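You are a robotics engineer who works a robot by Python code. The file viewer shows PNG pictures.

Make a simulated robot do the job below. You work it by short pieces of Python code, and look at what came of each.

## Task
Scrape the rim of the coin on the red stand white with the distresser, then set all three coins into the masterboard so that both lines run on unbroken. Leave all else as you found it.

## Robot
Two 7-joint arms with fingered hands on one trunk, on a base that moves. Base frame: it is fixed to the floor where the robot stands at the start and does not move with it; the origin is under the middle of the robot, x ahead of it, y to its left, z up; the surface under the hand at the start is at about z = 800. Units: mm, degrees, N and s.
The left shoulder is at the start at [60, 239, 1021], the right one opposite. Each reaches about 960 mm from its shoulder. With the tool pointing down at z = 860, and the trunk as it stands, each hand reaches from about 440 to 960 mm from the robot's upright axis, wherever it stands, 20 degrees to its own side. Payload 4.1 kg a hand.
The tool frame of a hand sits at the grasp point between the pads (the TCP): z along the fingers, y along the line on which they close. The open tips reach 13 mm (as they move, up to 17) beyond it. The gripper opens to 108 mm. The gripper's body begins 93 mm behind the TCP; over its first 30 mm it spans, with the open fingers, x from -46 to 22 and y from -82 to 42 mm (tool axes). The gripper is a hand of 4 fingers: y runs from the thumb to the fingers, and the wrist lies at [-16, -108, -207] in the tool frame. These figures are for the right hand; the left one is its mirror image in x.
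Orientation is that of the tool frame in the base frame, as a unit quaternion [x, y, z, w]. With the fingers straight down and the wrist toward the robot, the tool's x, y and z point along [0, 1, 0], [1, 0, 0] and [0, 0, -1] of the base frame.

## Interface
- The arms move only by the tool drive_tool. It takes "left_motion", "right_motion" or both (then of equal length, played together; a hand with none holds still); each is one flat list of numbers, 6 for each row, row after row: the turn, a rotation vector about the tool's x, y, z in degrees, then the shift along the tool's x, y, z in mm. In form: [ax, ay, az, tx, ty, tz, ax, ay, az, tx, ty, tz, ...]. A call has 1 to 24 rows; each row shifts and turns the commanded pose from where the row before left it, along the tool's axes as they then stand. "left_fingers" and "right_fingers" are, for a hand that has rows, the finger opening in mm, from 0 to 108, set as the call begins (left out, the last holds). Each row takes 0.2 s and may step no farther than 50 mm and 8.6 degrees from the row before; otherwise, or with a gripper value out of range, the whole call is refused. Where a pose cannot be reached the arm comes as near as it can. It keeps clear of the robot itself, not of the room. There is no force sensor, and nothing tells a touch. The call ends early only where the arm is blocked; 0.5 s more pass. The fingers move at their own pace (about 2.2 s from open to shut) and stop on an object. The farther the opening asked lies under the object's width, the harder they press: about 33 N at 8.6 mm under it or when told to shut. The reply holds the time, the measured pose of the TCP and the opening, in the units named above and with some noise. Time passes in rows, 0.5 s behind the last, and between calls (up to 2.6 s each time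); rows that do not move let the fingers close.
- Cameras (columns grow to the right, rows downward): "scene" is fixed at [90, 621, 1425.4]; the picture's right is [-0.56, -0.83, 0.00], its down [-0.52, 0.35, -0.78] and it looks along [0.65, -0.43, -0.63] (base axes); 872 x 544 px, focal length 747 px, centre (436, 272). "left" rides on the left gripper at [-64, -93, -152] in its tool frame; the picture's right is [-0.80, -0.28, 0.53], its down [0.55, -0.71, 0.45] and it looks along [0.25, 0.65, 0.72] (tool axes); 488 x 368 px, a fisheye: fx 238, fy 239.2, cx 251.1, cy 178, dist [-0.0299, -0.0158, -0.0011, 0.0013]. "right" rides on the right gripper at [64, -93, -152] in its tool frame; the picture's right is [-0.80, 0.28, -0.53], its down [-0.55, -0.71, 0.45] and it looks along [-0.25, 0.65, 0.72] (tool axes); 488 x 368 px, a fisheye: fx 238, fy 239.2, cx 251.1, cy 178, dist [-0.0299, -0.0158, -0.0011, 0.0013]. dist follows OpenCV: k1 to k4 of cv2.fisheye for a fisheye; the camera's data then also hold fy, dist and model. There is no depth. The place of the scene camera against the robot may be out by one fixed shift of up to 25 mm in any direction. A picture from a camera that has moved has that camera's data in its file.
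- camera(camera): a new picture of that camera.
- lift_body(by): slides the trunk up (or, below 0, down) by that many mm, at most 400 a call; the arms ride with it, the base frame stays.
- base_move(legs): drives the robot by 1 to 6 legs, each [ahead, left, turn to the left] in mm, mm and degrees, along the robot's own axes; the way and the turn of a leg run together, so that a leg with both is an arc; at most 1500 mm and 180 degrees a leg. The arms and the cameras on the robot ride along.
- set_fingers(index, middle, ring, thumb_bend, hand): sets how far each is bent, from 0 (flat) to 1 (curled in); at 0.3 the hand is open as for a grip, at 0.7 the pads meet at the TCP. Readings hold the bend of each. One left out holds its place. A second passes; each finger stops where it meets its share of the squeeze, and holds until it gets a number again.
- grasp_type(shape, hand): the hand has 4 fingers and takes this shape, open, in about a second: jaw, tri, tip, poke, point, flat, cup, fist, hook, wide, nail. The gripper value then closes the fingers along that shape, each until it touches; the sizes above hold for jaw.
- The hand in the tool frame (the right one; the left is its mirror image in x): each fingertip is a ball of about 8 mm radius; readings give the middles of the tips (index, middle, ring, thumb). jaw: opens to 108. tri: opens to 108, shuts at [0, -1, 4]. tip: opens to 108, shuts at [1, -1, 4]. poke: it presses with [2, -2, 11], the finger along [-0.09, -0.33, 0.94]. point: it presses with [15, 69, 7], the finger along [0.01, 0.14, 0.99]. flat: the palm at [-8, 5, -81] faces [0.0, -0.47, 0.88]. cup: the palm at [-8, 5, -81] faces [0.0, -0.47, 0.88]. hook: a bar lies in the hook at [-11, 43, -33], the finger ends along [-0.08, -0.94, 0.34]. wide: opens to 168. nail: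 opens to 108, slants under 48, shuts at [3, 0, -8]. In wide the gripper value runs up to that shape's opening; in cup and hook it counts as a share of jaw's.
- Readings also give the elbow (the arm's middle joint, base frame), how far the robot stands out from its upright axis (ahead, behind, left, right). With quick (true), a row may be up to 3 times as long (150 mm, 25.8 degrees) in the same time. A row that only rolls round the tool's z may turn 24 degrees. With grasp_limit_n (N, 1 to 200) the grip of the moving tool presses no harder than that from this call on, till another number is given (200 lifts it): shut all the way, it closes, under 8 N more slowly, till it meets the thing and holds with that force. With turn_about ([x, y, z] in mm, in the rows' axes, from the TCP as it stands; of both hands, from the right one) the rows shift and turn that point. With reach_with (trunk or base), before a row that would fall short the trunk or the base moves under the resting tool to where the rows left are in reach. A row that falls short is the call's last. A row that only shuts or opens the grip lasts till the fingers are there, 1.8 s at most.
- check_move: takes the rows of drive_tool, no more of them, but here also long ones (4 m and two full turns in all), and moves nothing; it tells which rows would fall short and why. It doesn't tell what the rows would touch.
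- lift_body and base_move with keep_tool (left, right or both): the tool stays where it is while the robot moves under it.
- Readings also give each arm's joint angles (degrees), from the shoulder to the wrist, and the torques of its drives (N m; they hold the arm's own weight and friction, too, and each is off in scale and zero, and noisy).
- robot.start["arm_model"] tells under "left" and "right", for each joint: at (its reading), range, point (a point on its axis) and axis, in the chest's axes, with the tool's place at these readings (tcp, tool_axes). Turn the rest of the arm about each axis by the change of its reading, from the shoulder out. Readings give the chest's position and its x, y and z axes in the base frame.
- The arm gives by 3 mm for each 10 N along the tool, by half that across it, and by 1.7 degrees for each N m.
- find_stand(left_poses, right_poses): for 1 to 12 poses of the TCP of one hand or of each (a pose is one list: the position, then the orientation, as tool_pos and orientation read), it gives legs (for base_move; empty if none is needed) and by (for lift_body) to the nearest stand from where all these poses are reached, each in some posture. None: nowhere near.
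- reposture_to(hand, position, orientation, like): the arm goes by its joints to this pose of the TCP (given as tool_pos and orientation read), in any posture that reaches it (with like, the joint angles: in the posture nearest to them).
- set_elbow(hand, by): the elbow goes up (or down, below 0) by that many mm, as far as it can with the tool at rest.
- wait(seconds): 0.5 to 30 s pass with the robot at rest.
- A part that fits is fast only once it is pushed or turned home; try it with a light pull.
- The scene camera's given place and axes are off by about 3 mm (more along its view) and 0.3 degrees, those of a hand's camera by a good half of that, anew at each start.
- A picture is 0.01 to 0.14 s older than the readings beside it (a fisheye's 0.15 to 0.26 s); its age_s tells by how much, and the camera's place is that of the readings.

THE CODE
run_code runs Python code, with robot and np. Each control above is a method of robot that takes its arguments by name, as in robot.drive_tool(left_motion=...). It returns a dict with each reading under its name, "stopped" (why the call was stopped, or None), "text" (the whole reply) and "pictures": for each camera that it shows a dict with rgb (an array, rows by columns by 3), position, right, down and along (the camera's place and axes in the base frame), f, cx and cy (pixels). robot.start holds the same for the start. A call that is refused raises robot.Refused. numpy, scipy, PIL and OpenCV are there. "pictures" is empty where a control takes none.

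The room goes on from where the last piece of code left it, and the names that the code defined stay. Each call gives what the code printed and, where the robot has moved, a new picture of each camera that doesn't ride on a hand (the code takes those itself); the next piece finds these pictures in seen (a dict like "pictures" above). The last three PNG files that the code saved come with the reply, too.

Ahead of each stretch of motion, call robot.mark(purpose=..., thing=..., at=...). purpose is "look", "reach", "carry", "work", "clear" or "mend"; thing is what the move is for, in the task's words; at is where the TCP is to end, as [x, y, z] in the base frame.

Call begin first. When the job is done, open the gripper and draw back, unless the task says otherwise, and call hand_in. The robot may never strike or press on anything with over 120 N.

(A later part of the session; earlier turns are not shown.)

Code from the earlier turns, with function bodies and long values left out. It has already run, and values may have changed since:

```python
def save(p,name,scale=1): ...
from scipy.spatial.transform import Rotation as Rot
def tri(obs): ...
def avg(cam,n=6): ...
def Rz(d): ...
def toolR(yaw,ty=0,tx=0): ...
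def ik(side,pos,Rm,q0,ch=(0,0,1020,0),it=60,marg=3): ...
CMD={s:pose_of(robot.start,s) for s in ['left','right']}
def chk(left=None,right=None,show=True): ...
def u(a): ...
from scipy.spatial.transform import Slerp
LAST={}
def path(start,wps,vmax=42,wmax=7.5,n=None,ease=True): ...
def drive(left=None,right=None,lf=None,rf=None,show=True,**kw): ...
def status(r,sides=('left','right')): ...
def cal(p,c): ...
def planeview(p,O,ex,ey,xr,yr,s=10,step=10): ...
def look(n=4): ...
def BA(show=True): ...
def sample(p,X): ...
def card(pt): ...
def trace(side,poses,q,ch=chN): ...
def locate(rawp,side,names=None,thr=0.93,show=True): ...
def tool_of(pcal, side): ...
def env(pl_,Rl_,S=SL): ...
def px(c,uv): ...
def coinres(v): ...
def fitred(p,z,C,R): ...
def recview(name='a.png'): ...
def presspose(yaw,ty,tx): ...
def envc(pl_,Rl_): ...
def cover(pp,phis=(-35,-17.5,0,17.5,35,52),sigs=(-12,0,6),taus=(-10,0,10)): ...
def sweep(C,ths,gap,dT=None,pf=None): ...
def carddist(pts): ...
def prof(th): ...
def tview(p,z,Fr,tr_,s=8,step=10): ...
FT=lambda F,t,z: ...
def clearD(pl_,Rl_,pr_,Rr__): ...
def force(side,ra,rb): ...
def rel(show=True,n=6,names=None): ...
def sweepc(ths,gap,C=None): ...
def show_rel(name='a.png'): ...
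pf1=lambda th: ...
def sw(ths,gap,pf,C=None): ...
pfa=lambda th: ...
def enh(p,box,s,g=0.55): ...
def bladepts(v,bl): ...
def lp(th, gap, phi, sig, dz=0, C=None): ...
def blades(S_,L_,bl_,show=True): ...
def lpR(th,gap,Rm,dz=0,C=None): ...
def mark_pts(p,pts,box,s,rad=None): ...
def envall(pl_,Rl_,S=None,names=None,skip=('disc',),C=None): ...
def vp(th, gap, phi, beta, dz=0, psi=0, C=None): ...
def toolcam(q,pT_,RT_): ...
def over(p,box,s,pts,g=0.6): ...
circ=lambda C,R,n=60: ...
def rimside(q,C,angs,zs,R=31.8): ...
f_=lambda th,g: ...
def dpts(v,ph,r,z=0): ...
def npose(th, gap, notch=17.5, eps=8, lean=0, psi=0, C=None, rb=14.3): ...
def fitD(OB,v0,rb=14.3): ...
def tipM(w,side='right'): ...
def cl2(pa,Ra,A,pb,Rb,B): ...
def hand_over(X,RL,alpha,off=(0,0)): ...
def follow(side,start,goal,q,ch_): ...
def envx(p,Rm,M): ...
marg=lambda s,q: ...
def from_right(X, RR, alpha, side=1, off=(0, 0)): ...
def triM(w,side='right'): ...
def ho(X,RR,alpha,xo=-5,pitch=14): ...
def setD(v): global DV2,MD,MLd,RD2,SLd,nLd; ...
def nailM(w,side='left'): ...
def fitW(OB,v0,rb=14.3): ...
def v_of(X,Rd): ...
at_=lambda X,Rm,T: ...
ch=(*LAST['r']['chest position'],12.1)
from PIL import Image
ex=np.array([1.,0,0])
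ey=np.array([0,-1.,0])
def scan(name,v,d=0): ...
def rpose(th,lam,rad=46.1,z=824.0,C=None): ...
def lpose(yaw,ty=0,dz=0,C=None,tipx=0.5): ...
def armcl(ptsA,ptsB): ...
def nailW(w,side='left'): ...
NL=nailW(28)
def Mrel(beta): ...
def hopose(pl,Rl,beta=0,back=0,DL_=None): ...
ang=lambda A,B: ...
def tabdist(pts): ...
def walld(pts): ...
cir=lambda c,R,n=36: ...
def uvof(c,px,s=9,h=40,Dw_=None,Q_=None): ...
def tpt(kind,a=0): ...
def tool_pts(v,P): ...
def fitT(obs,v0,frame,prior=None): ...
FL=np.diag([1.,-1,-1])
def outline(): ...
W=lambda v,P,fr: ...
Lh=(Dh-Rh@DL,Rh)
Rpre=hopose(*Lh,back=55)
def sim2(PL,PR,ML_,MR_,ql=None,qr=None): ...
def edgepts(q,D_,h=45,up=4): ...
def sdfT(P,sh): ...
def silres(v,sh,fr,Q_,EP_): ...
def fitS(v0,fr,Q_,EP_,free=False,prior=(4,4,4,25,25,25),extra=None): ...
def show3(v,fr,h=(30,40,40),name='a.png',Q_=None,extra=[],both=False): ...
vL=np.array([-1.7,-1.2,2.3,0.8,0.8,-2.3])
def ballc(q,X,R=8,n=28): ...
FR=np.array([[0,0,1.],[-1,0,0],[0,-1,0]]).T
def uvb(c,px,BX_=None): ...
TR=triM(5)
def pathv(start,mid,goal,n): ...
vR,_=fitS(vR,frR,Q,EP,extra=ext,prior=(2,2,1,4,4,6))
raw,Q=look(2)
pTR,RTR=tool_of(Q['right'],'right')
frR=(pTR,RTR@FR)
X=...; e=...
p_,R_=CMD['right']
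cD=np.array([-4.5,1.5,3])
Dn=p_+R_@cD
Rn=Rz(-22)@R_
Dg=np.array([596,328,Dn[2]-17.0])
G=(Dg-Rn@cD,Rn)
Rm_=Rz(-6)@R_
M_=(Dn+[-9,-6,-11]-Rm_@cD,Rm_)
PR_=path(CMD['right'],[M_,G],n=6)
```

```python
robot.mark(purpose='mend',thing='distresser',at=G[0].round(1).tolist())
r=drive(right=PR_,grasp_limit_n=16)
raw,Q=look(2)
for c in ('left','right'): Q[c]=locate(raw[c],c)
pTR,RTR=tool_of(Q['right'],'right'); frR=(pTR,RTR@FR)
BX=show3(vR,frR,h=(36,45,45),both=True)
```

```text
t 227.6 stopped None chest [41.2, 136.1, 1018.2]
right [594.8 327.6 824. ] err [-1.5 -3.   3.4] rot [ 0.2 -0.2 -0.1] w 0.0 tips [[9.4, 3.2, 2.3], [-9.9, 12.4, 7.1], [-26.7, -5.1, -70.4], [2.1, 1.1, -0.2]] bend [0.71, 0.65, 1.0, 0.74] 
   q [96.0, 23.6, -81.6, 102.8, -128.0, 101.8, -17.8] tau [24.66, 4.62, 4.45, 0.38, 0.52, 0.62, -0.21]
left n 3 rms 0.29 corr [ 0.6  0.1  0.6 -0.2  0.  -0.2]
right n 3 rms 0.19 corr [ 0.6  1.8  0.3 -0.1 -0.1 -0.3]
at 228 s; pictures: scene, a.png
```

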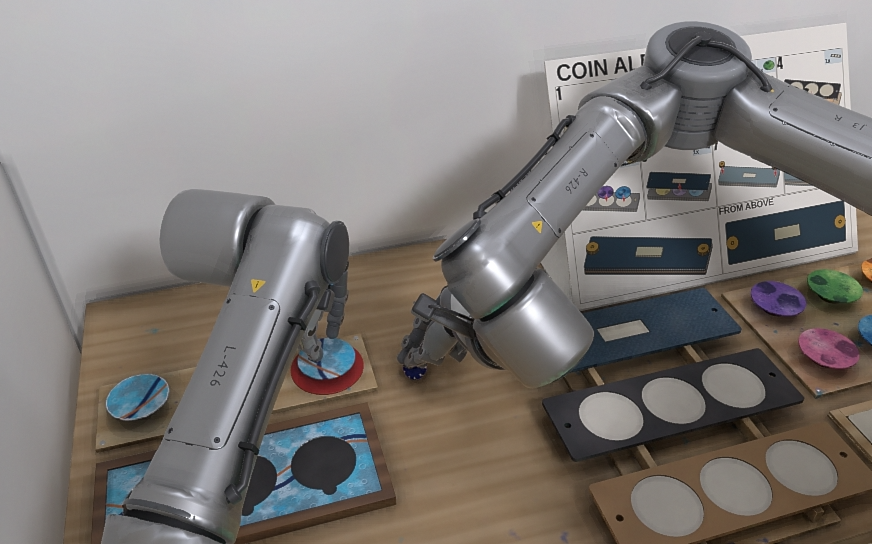

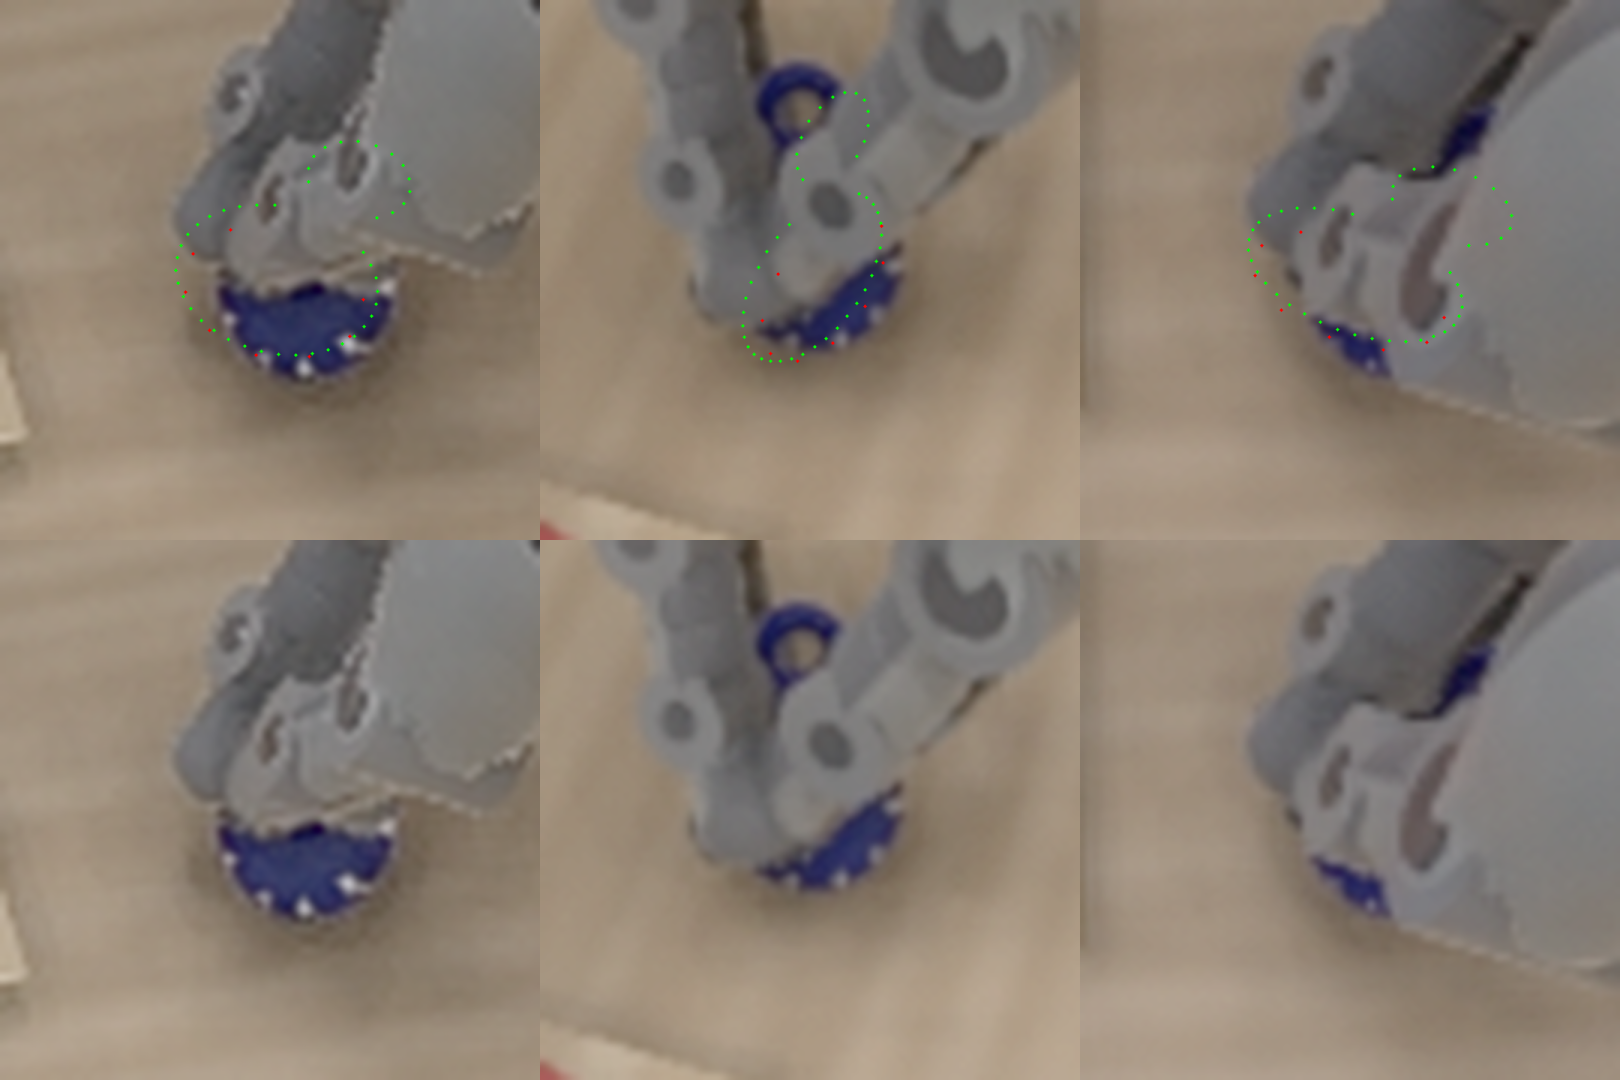

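```python
r=robot.set_fingers(middle=0.3,hand='right'); LAST['r']=r; status(r,['right'])
raw,Q=look(1)
pTR,RTR=tool_of(Q['right'],'right'); frR=(pTR,RTR@FR)
BX=show3(vR+[10,0,0,0,0,0],frR,h=(45,60,60),both=True)
```

```text
t 228.9 stopped None chest [41.1, 136.2, 1018.2]
right [593.2 328.2 822.2] err [-3.1 -2.4  1.6] rot [-0.1 -0.1  0.1] w 0.0 tips [[8.6, 4.3, 4.1], [-8.0, 37.0, 10.3], [-26.7, -5.1, -70.4], [2.9, 2.8, -0.9]] bend [0.71, 0.46, 1.0, 0.75] 
   q [96.0, 23.4, -81.7, 102.7, -127.9, 101.8, -18.1] tau [26.79, 4.56, 5.9, -0.4, -0.03, 0.61, -0.06]
at 229 s; pictures: scene, a.png
```

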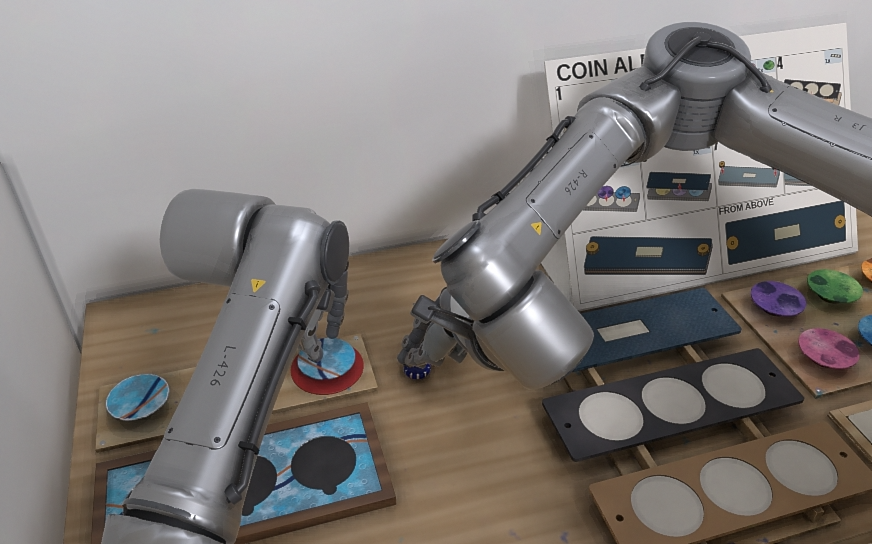

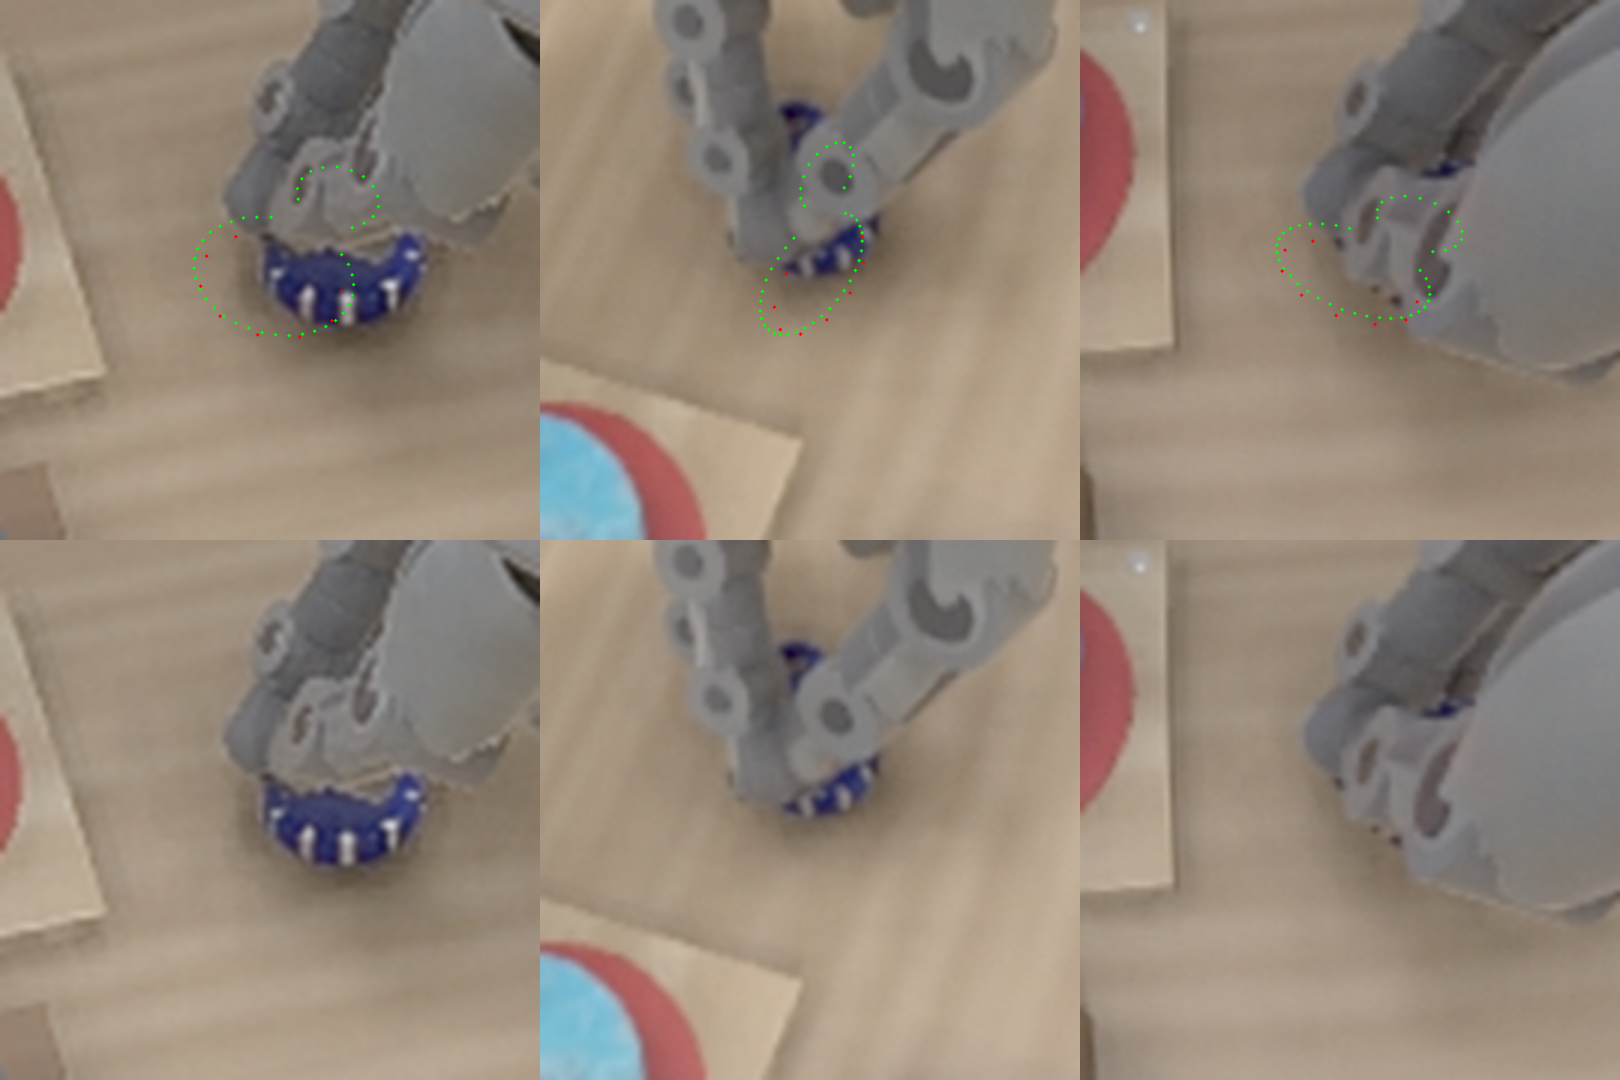

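```python
p_,R_=CMD['right']; RW2=(np.array([545,222,945.]),Rpre[1])
PR_=path(CMD['right'],[(p_+12*R_[:,1]+[0,0,7],R_),(p_+14*R_[:,1]+[0,-4,40],R_),RW2],n=12)
sim2([CMD['left']],PR_,tipM(22,'left'),triM(50)); c=chk(right=PR_)
```

```text
0 e 0 0 m 39 15 hh 48.7 cam cam env 16.0 coinR 9.9 table card 137 tab 203 wall 134 arms 260
1 e 0 0 m 39 14 hh 52.3 cam cam env 16.0 coinR 32.3 album card 143 tab 203 wall 134 arms 260
2 e 0 0 m 39 14 hh 63.6 index index env 16.0 coinR 47.1 album card 143 tab 203 wall 134 arms 261
3 e 0 0 m 39 14 hh 70.9 index index env 16.0 coinR 50.8 album card 138 tab 203 wall 134 arms 266
4 e 0 0 m 39 14 hh 80.8 palm thumb env 16.0 coinR 54.4 album card 133 tab 203 wall 134 arms 275
5 e 0 0 m 39 14 hh 84.8 palm thumb env 16.0 coinR 59.2 album card 127 tab 203 wall 134 arms 287
6 e 0 0 m 39 14 hh 93.5 palm thumb env 16.0 coinR 64.8 album card 121 tab 203 wall 134 arms 303
7 e 0 0 m 39 14 hh 105.8 palm thumb env 16.0 coinR 70.8 album card 115 tab 203 wall 134 arms 321
8 e 0 0 m 39 15 hh 120.9 palm thumb env 16.0 coinR 75.3 album card 108 tab 203 wall 134 arms 341
9 e 0 0 m 39 16 hh 138.3 palm thumb env 16.0 coinR 77.8 album card 101 tab 203 wall 134 arms 363
10 e 0 0 m 39 17 hh 152.6 palm thumb env 16.0 coinR 78.2 album card 95 tab 203 wall 134 arms 380
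11 e 0 0 m 39 17 hh 159.6 palm thumb env 16.0 coinR 78.0 album card 93 tab 203 wall 134 arms 389
every row is in reach
right fingertips at the last pose, as now bent (base frame): [[555.0, 220.0, 943.0], [547.0, 200.0, 909.0], [504.0, 173.0, 990.0], [547.0, 218.0, 946.0]]
at 229 s; pictures: scene
```

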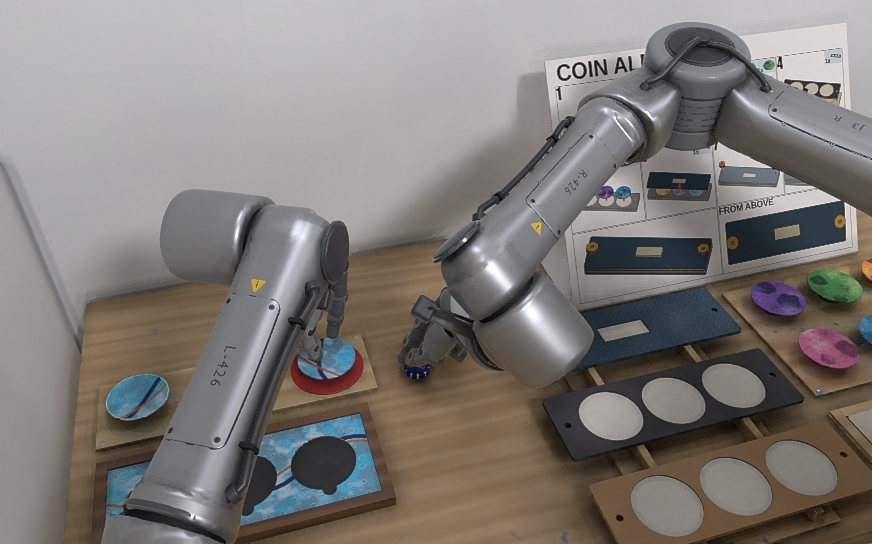

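```python
qr0=np.array(LAST['r']['right_joint angles']); ql0=np.array(LAST['r']['left_joint angles'])
Ls=[(np.array([598,322,z]),toolR(y)) for z in (800,830,860) for y in (0,15,30)]
out=[]
for x in (500,530,560,590,620):
  for y in (150,180,210,240):
    for z in (890,920,950):
      for nm,Rm in (('h',Rpre[1]),('c',CMD['right'][1]),('m',Slerp([0,1],Rot.from_matrix([Rpre[1],CMD['right'][1]]))(0.5).as_matrix())):
        P_=(np.array([x,y,z],float),Rm); c=min(cl2(*l,NL,*P_,triM(45))[0] for l in Ls); ev=envx(*P_,triM(45))[0]
        if c<25 or ev<20: continue
        q,e,pts=follow('right',CMD['right'],P_,qr0,ch)
        if e<1 and carddist(pts)>=90 and marg('right',q)>=5: out.append((round(np.linalg.norm(P_[0]-Rpre[0])+np.linalg.norm(P_[0]-CMD['right'][0])),x,y,z,nm,c,ev,carddist(pts),marg('right',q)))
for o in sorted(out)[:12]: print(*o)
for y in (0,15,30):
    q,e,pts=follow('left',CMD['left'],(np.array([598,322,800]),toolR(y)),ql0,ch); print(y,round(e),marg('left',q),q.round(0),tabdist(pts))
```

```text
331 620 180 950 h 31.4 84.7 95 22
351 590 150 890 m 25.4 31.3 107 20
356 560 150 890 m 27.0 31.3 106 17
357 620 150 890 m 33.6 31.3 107 23
360 590 150 920 h 26.4 54.7 93 24
365 620 150 920 h 47.4 54.7 90 25
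365 620 150 920 m 33.9 61.3 117 21
371 530 150 890 m 39.3 31.3 105 14
378 590 150 950 h 26.4 84.7 101 22
379 530 150 920 m 25.9 61.3 116 13
383 620 150 950 h 47.4 84.7 101 23
383 620 150 950 m 33.9 91.3 126 19
0 0 17 [ 57.  42. -57. 127.  39. -94.  72.] 129
15 0 10 [  59.   38.  -58.  126.   36. -105.   85.] 113
30 0 3 [  64.   37.  -64.  125.   40. -112.  103.] 131
at 229 s; pictures: none, as the robot has not moved
```

```python
Rw=Slerp([0,1],Rot.from_matrix([Rpre[1],CMD['right'][1]]))(0.2).as_matrix(); RW2=(np.array([618,170,945.]),Rw)
PR_=path(CMD['right'],[(p_+12*R_[:,1]+[0,0,7],R_),(p_+14*R_[:,1]+[0,-6,42],R_),RW2],n=11)
print(min(cl2(*l,NL,*RW2,triM(45))[0] for l in Ls))
q=qr0; m_=[]
for p in PR_:
    q,e,pts=ik('right',*p,q,ch); m_.append((carddist(pts),envx(*p,triM(45))[0],round(e)))
print(m_); c=chk(right=PR_)
if 'every row' in c['text']:
    robot.mark(purpose='mend',thing='distresser',at=RW2[0].tolist())
    r=drive(right=PR_,rf=36)
    raw,Q=look(3)
    for c in ('left','right'): Q[c]=locate(raw[c],c)
    ims=[]
    for c in ('scene','left','right'):
        im=planeview(Q[c],np.array([600,322,806.5]),ex,ey,(-25,35),(-25,40),s=9,step=5); ims.append((np.clip(im/255.,0,1)**0.6*255).astype(np.uint8))
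    Image.fromarray(np.hstack(ims)).save('a.png')
```

```text
28.5
[(137, np.float64(9.4), 0), (142, np.float64(28.7), 0), (144, np.float64(47.0), 0), (139, np.float64(50.4), 0), (133, np.float64(54.5), 0), (127, np.float64(61.4), 0), (120, np.float64(70.2), 0), (114, np.float64(77.1), 0), (108, np.float64(81.1), 0), (105, np.float64(82.0), 0), (104, np.float64(81.8), 0)]
every row is in reach
right fingertips at the last pose, as now bent (base frame): [[628.0, 168.0, 944.0], [625.0, 145.0, 912.0], [576.0, 122.0, 991.0], [621.0, 166.0, 947.0]]
t 231.8 stopped None chest [40.2, 136.6, 1017.7]
right [616.7 167.8 948. ] err [-1.3 -2.2  3. ] rot [-0.1 -0.1 -0. ] w 34.7 tips [[10.6, 26.1, 3.2], [-9.8, 25.1, 4.3], [-26.8, -6.9, -60.3], [-2.3, -26.2, 3.1]] bend [0.57, 0.57, 0.95, 0.58] 
   q [89.8, 58.4, -62.8, 110.6, -96.0, 91.9, -14.7] tau [27.72, 4.37, 6.7, -1.44, 0.34, 0.01, -0.12]
left n 5 rms 0.22 corr [ 1.  -0.3  0.5 -0.1  0.1  0.1]
right n 5 rms 0.15 corr [ 0.2  1.1  1.7  0.1  0.2 -0.1]
at 232 s; pictures: scene, a.png
```

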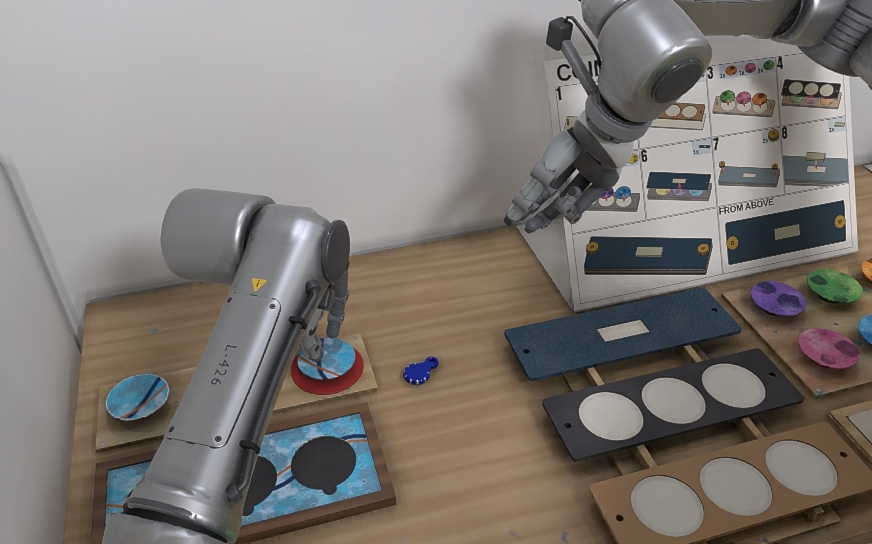

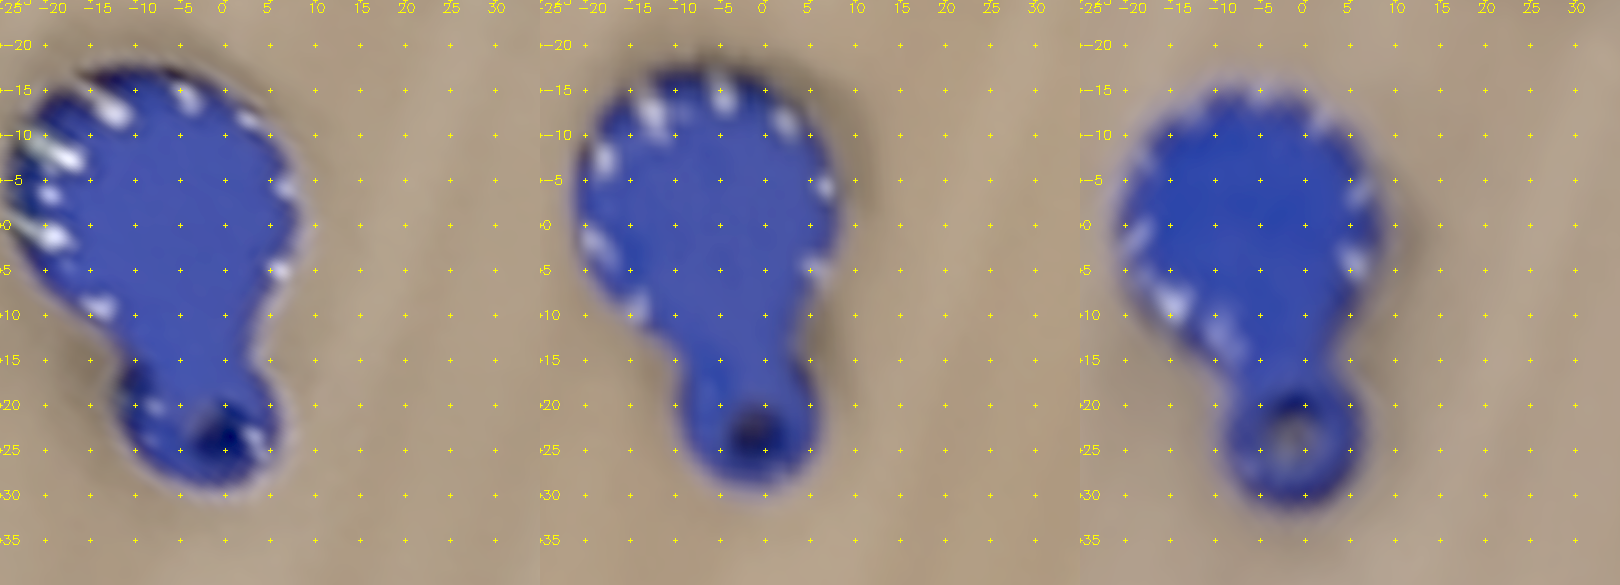

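```python
frW=(np.array([593.8,323.3,803.3]),Rz(101.6)); EP={}
for c in ('scene','left','right'):
    e_,col=edgepts(Q[c],frW[0]); good=(col[:,0]-col[:,2])>18; EP[c]=e_[good]
v,sh=fitS([0.01]*6,frW,Q,EP,free=True,prior=(3,3,0.3,0.5,0.5,6))
DC=W(v,np.zeros((1,3)),frW)[0]; yawP=101.6+v[5]-90; print(DC,yawP)
RP=toolR(yawP); gP=np.array([DC[0],DC[1],0])-RP@np.array([-1.2,0.9,0])+[0,0,799.0]; print(gP)
A_=(gP+[-0.8,0.3,24],RP)
PL_=pathv(CMD['left'],(CMD['left'][0]+A_[0])/2+[0,0,16],A_,12)
sim2(PL_,[CMD['right']],tipM(70,'left'),triM(36)); c=chk(PL_)
```

```text
v [-0.5 -0.1  0.1 -0.2  0.2  0.4] sd [0.1 0.1 0.1 0.4 0.2 0.2] shape [15.   1.6 -0.3 23.5  8.2  6.4] rms 0.4 186
[594.  322.9 803.4] 11.953326864879614
[592.9 323.9 799. ]
0 e 0 0 m 38 23 hh 168.7 palm thumb env 18.5 coinR 84.4 album card 116 tab 203 wall 133 arms 402
1 e 0 0 m 34 23 hh 163.5 palm thumb env 19.1 coinR 84.4 album card 116 tab 202 wall 132 arms 389
2 e 0 0 m 31 23 hh 156.8 palm thumb env 21.0 coinR 84.4 album card 116 tab 201 wall 131 arms 372
3 e 0 0 m 27 23 hh 150.4 palm thumb env 24.2 coinR 84.4 album card 116 tab 198 wall 132 arms 355
4 e 0 0 m 24 23 hh 144.3 palm thumb env 25.9 coinR 84.4 album card 116 tab 194 wall 133 arms 337
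5 e 0 0 m 22 23 hh 138.4 palm thumb env 27.7 coinR 84.4 album card 116 tab 190 wall 137 arms 319
6 e 0 0 m 20 23 hh 132.9 palm thumb env 28.5 coinR 84.4 album card 116 tab 184 wall 141 arms 302
7 e 0 0 m 18 23 hh 119.3 cam thumb env 28.2 coinR 84.4 album card 116 tab 176 wall 147 arms 285
8 e 0 0 m 17 23 hh 103.7 cam thumb env 26.3 plank 84.4 album card 116 tab 167 wall 155 arms 270
9 e 0 0 m 16 23 hh 89.0 cam thumb env 21.2 table 84.4 album card 116 tab 154 wall 164 arms 256
10 e 0 0 m 12 23 hh 78.9 cam thumb env 14.6 table 84.4 album card 116 tab 142 wall 172 arms 246
11 e 0 0 m 11 23 hh 74.5 cam thumb env 11.5 table 84.4 album card 116 tab 137 wall 176 arms 242
every row is in reach
left fingertips at the last pose, as now bent (base frame): [[610.0, 329.0, 818.0], [588.0, 333.0, 874.0], [580.0, 350.0, 882.0], [574.0, 322.0, 820.0]]
at 232 s; pictures: scene
```

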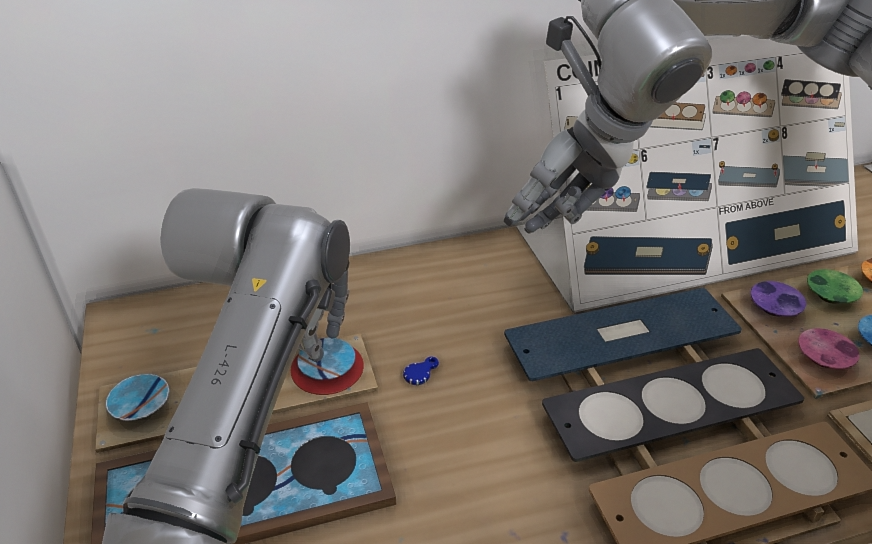

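```python
robot.mark(purpose='mend',thing='distresser',at=gP.round(1).tolist())
r=robot.grasp_type(shape='nail',hand='left'); LAST['r']=r
r=drive(left=PL_,lf=40)
raw={c:avg(c,2) for c in ('left','right')}; Q={c:locate(raw[c],c) for c in raw}
pT,RT=tool_of(Q['left'],'left'); eL=pT-CMD['left'][0]; print(pT,eL)
frW=(DC,Rz(yawP+90)); EP={}
e_,col=edgepts(Q['left'],DC); EP['left']=e_[(col[:,0]-col[:,2])>18]
v,_=fitS([0.05]*6,frW,Q,EP,prior=(3,3,0.05,0.1,0.1,6)); DC2=W(v,np.zeros((1,3)),frW)[0]; print(DC2, 'disc in left frame',RT.T@(DC2-pT))
BX=show3(v,frW)
```

```text
t 235.8 stopped None chest [41.1, 136.5, 1018.8]
left [592.7 323.  824.7] err [ 0.6 -1.2  1.7] rot [ 0.2  0.  -0.1] w 38.2 tips [[-0.6, 27.8, -6.7], [9.1, -4.1, -50.8], [27.2, -6.9, -59.5], [1.1, -27.9, -9.4]] bend [0.62, 0.93, 0.95, 0.29] 
   q [61.9, 40.3, -57.6, 129.0, 40.4, -104.3, 85.1] tau [21.51, 6.15, 11.68, 1.29, -1.3, 0.01, 0.11]
left n 7 rms 0.29 corr [ 2.1  0.2 -0.6 -0.2 -0.3  0.1]
few features ['blackhole', 'blackdisc']
[592.6 323.2 822.7] [ 0.5 -1.  -0.3]
v [0.5 1.7 0.  0.1 0.1 1.9] sd [0.1 0.3 0.1 0.1 0.1 0.7] shape [14.7  3.4  1.6 24.7  7.5  6. ] rms 0.45 46
[592.2 323.  803.4] disc in left frame [-0.3 -0.4 19.3]
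at 236 s; pictures: scene, a.png
```

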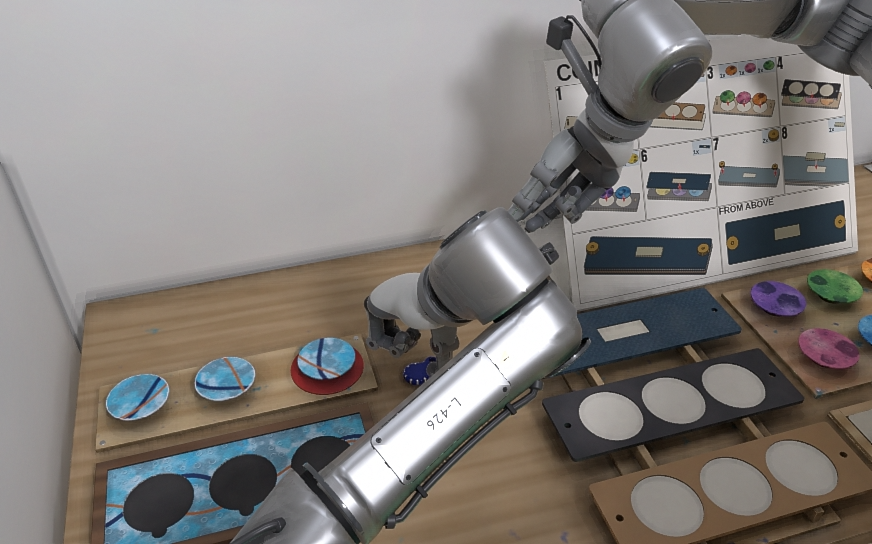

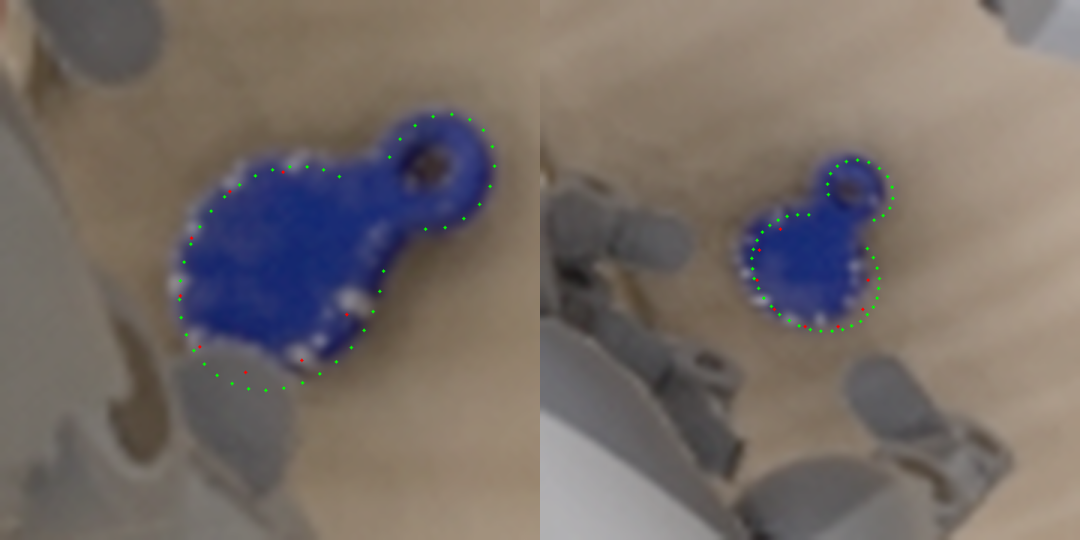

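```python
r0=LAST['r']
g=CMD['left'][0]+0.6*RP[:,0]; g[2]=799.2
r=drive(left=[(g+[0,0,14],RP),(g+[0,0,6],RP),(g+[0,0,2],RP),(g,RP)])
print(force('left',r0,r))
```

```text
t 237.1 stopped None chest [40.8, 136.5, 1018.8]
left [593.8 325.7 800.4] err [1.8 1.  1.2] rot [ 0.2  0.  -0.2] w 38.6 tips [[-1.5, 26.7, -8.0], [9.1, -4.1, -50.8], [27.2, -6.9, -59.5], [1.1, -27.9, -9.4]] bend [0.63, 0.93, 0.95, 0.29] 
   q [59.7, 40.1, -59.4, 128.2, 37.2, -102.4, 84.8] tau [19.5, 5.6, 10.19, 2.3, -1.08, -0.01, 0.1]
[-0.8 -0.4 -1.6]
at 237 s; pictures: scene
```

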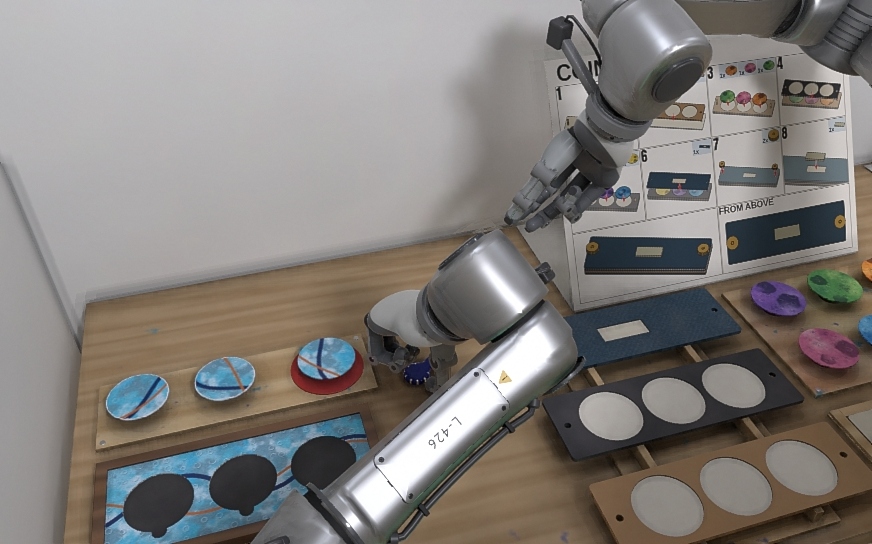

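```python
raw={c:avg(c,2) for c in ('left','right','scene')}; Q={c:(locate(raw[c],c) if c!='scene' else cal(raw[c],c)) for c in raw}
pT,RT=tool_of(Q['left'],'left'); print(pT,pT-CMD['left'][0],'disc in left frame',RT.T@(DC-pT))
tp=np.array([pT+RT@np.array(r['left_fingertips'][i]) for i in (0,3)])
BX=show3(np.zeros(6),frW,extra=[(tp,(255,255,0))])
```

```text
left n 6 rms 0.21 corr [ 1.4  1.1 -1.  -0.5 -0.1  0.3]
few features ['blackhole', 'blackdisc']
[592.8 324.5 800.1] [ 0.8 -0.3  0.9] disc in left frame [-1.8  0.9 -3.3]
at 237 s; pictures: a.png
```

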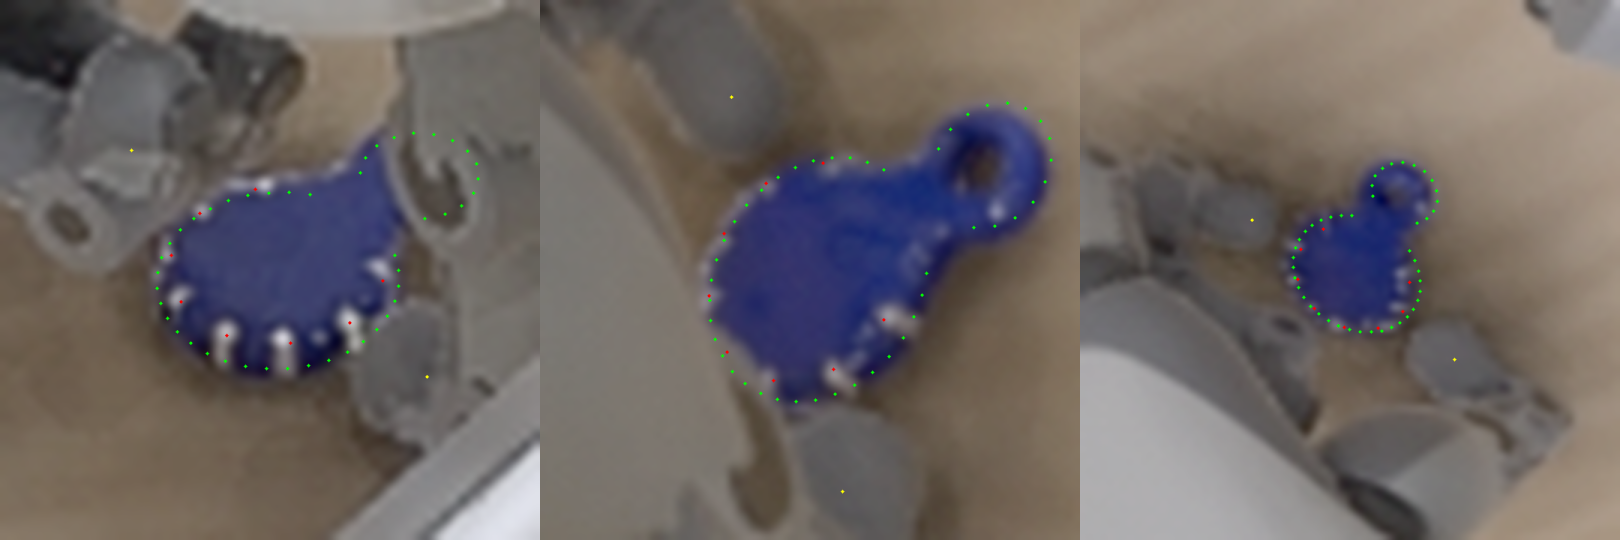

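```python
g=g-0.5*RP[:,0]+[0,0,-0.7]
r=drive(left=[(g,RP)]*6,lf=0,grasp_limit_n=5); print(force('left',r0,r))
r=drive(left=[(g+[0,0,dz],RP) for dz in (4,11,19,27)])
raw={c:avg(c,2) for c in ('left','right','scene')}; Q={c:(locate(raw[c],c) if c!='scene' else cal(raw[c],c)) for c in raw}
pT,RT=tool_of(Q['left'],'left'); fr=(pT,RT@FL); BX=show3(vL,fr)
```

```text
t 238.7 stopped None chest [41.0, 136.5, 1018.8]
left [593.7 324.6 799.7] err [1.6 0.3 1.2] rot [ 0.1 -0.1 -0.2] w 28.2 tips [[-1.8, 20.4, -7.4], [9.5, -4.1, -59.0], [26.8, -6.9, -66.9], [0.0, -21.0, -9.1]] bend [0.69, 0.98, 1.0, 0.3] 
   q [59.7, 40.0, -59.5, 128.2, 37.1, -102.4, 84.8] tau [19.57, 6.05, 10.04, 2.39, -0.76, -0.02, 0.06]
[-2.  -0.5 -1.9]
t 240.5 stopped None chest [41.2, 136.5, 1018.7]
left [593.3 324.7 825.5] err [1.2 0.4 0. ] rot [ 0.2  0.1 -0.2] w 28.0 tips [[-1.8, 20.4, -7.4], [9.2, -2.5, -61.0], [27.1, -4.5, -68.1], [0.0, -21.0, -9.1]] bend [0.69, 1.0, 1.0, 0.3] 
   q [63.3, 41.5, -58.8, 129.2, 41.6, -103.1, 86.2] tau [20.51, 6.69, 11.72, 1.4, -1.34, 0.04, 0.07]
left n 7 rms 0.28 corr [ 2.3  0.9 -0.3 -0.3 -0.2  0.1]
few features ['blackhole', 'blackdisc']
at 241 s; pictures: scene, a.png
```

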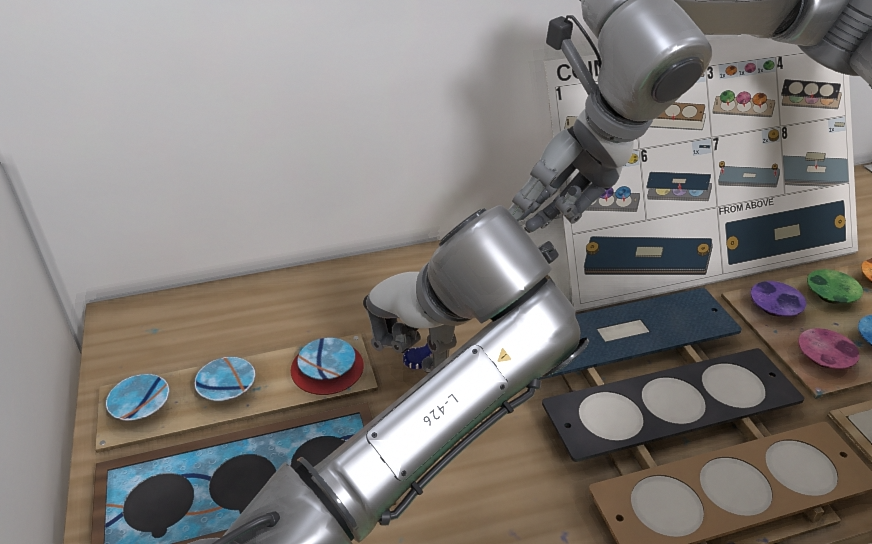

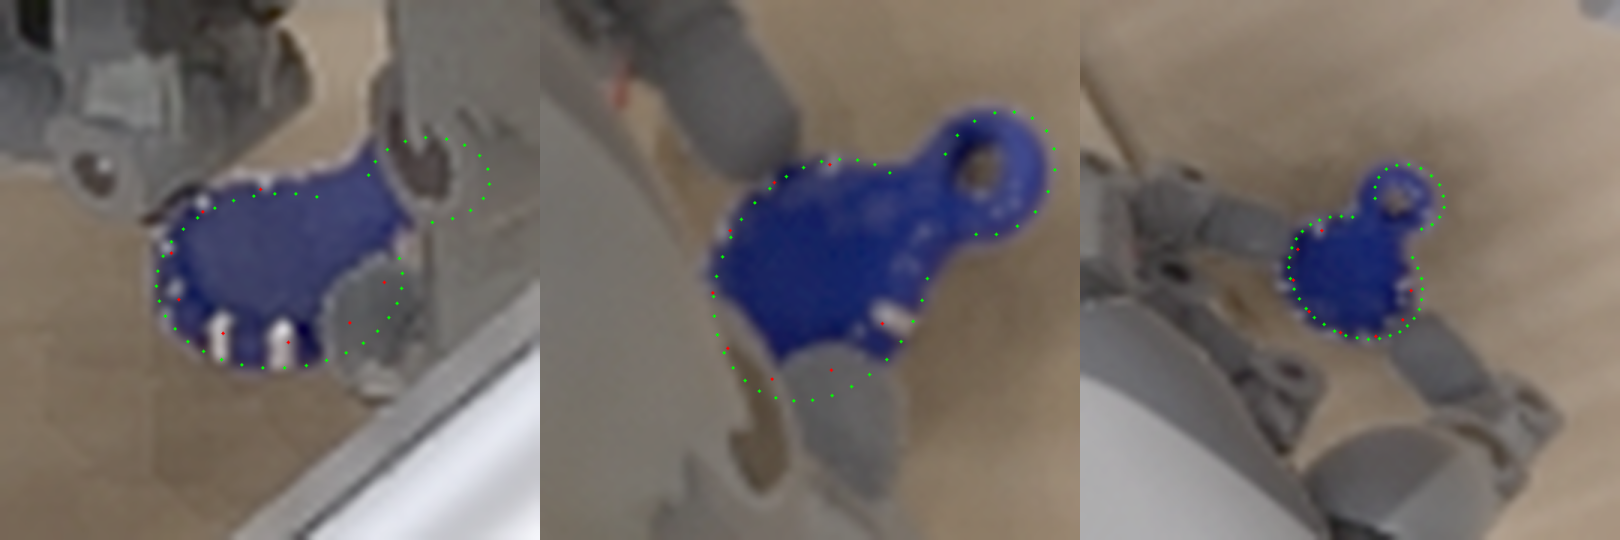

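```python
n=12
PLh=path(CMD['left'],[Lh],n=n); PRh=path(CMD['right'],[Rpre],n=n)
sim2(PLh,PRh,NL,triM(36)); c=chk(PLh,PRh)
if 'every row' in c['text']:
    robot.mark(purpose='mend',thing='distresser',at=hopose(*Lh)[0].round(1).tolist())
    r=drive(PLh,PRh,rf=20)
    raw,Q=look(3)
    for c in ('left','right'): Q[c]=locate(raw[c],c)
    pT,RT=tool_of(Q['left'],'left'); pTR,RTR=tool_of(Q['right'],'right'); fr=(pT,RT@FL); print(pT-CMD['left'][0],pTR-CMD['right'][0])
    Dw=W(vL,np.zeros((1,3)),fr)[0]; EP={}
    for c in ('scene','left','right'):
        e_,col=edgepts(Q[c],Dw); EP[c]=e_[(col[:,0]-col[:,2])>18]
    vL,_=fitS(vL,fr,Q,EP); BX=show3(vL,fr)
```

```text
0 e 0 0 m 14 23 hh 76.0 cam thumb env 28.3 table 83.7 album card 116 tab 152 wall 166 arms 243
1 e 0 0 m 13 23 hh 79.8 cam thumb env 32.2 table 82.1 album card 114 tab 156 wall 159 arms 249
2 e 0 0 m 12 23 hh 85.5 cam thumb env 37.3 table 80.0 album card 113 tab 159 wall 151 arms 256
3 e 0 0 m 11 23 hh 91.6 cam thumb env 42.2 table 78.0 album card 112 tab 163 wall 145 arms 264
4 e 0 0 m 11 23 hh 90.3 palm thumb env 47.1 table 75.9 album card 111 tab 167 wall 140 arms 272
5 e 0 0 m 10 24 hh 84.7 palm thumb env 50.5 coinR 73.9 album card 110 tab 168 wall 137 arms 280
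6 e 0 0 m 10 24 hh 79.5 palm thumb env 53.1 coinR 71.9 album card 110 tab 170 wall 134 arms 288
7 e 0 0 m 10 24 hh 73.8 index thumb env 55.8 coinR 69.9 album card 110 tab 171 wall 134 arms 296
8 e 0 0 m 11 24 hh 67.1 index thumb env 58.5 coinR 69.0 album card 111 tab 171 wall 134 arms 303
9 e 0 0 m 12 24 hh 58.5 index thumb env 60.8 coinR 69.0 album card 112 tab 168 wall 135 arms 309
10 e 0 0 m 12 25 hh 51.6 index thumb env 62.4 coinR 68.7 album card 112 tab 165 wall 136 arms 314
11 e 0 0 m 13 25 hh 48.6 thumb thumb env 63.2 coinR 68.9 album card 113 tab 163 wall 136 arms 315
every row is in reach
left fingertips at the last pose, as now bent (base frame): [[613.0, 351.0, 894.0], [582.0, 396.0, 917.0], [582.0, 415.0, 909.0], [573.0, 353.0, 882.0]]
right fingertips at the last pose, as now bent (base frame): [[598.0, 287.0, 910.0], [578.0, 287.0, 905.0], [543.0, 264.0, 966.0], [576.0, 322.0, 943.0]]
t 243.9 stopped None chest [41.1, 136.2, 1018.7]
left [596.  346.7 882.6] err [1.5 0.3 1.2] rot [ 0.1 -0.  -0. ] w 27.5 tips [[-1.8, 20.4, -7.4], [9.2, -2.5, -61.0], [27.1, -4.5, -68.1], [0.0, -21.0, -9.1]] bend [0.7, 1.0, 1.0, 0.3] 
   q [34.8, 55.0, -33.3, 131.9, 47.8, -46.2, 71.3] tau [17.73, 9.74, 11.41, 3.31, -1.07, 0.86, 0.06]
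right [580.5 302.  929. ] err [-2.8 -1.5  3.2] rot [-0.1  0.2 -0.1] w 20.5 tips [[9.9, 17.5, 3.8], [-9.9, 17.6, 4.3], [-26.8, -6.9, -60.3], [-1.0, -19.2, 3.1]] bend [0.63, 0.63, 0.95, 0.62] 
   q [92.2, 39.2, -64.0, 100.8, -96.3, 90.8, 1.2] tau [28.7, 4.88, 7.44, -0.71, 0.45, -0.18, -0.06]
left n 5 rms 0.13 corr [-0.5  0.2 -0.8 -0.1 -0.1 -0.1]
right n 5 rms 0.13 corr [ 1.1  1.8  1.6 -0.1  0.   0.1]
[ 0.8  2.1 -0.3] [-3.2 -2.4  0.7]
v [-1.  -0.5  2.4  1.2  0.6 -1.6] sd [0.1 0.2 0.1 0.8 0.3 0.5] shape [14.7  3.4  1.6 24.7  7.5  6. ] rms 0.31 141
at 244 s; pictures: scene, a.png
```

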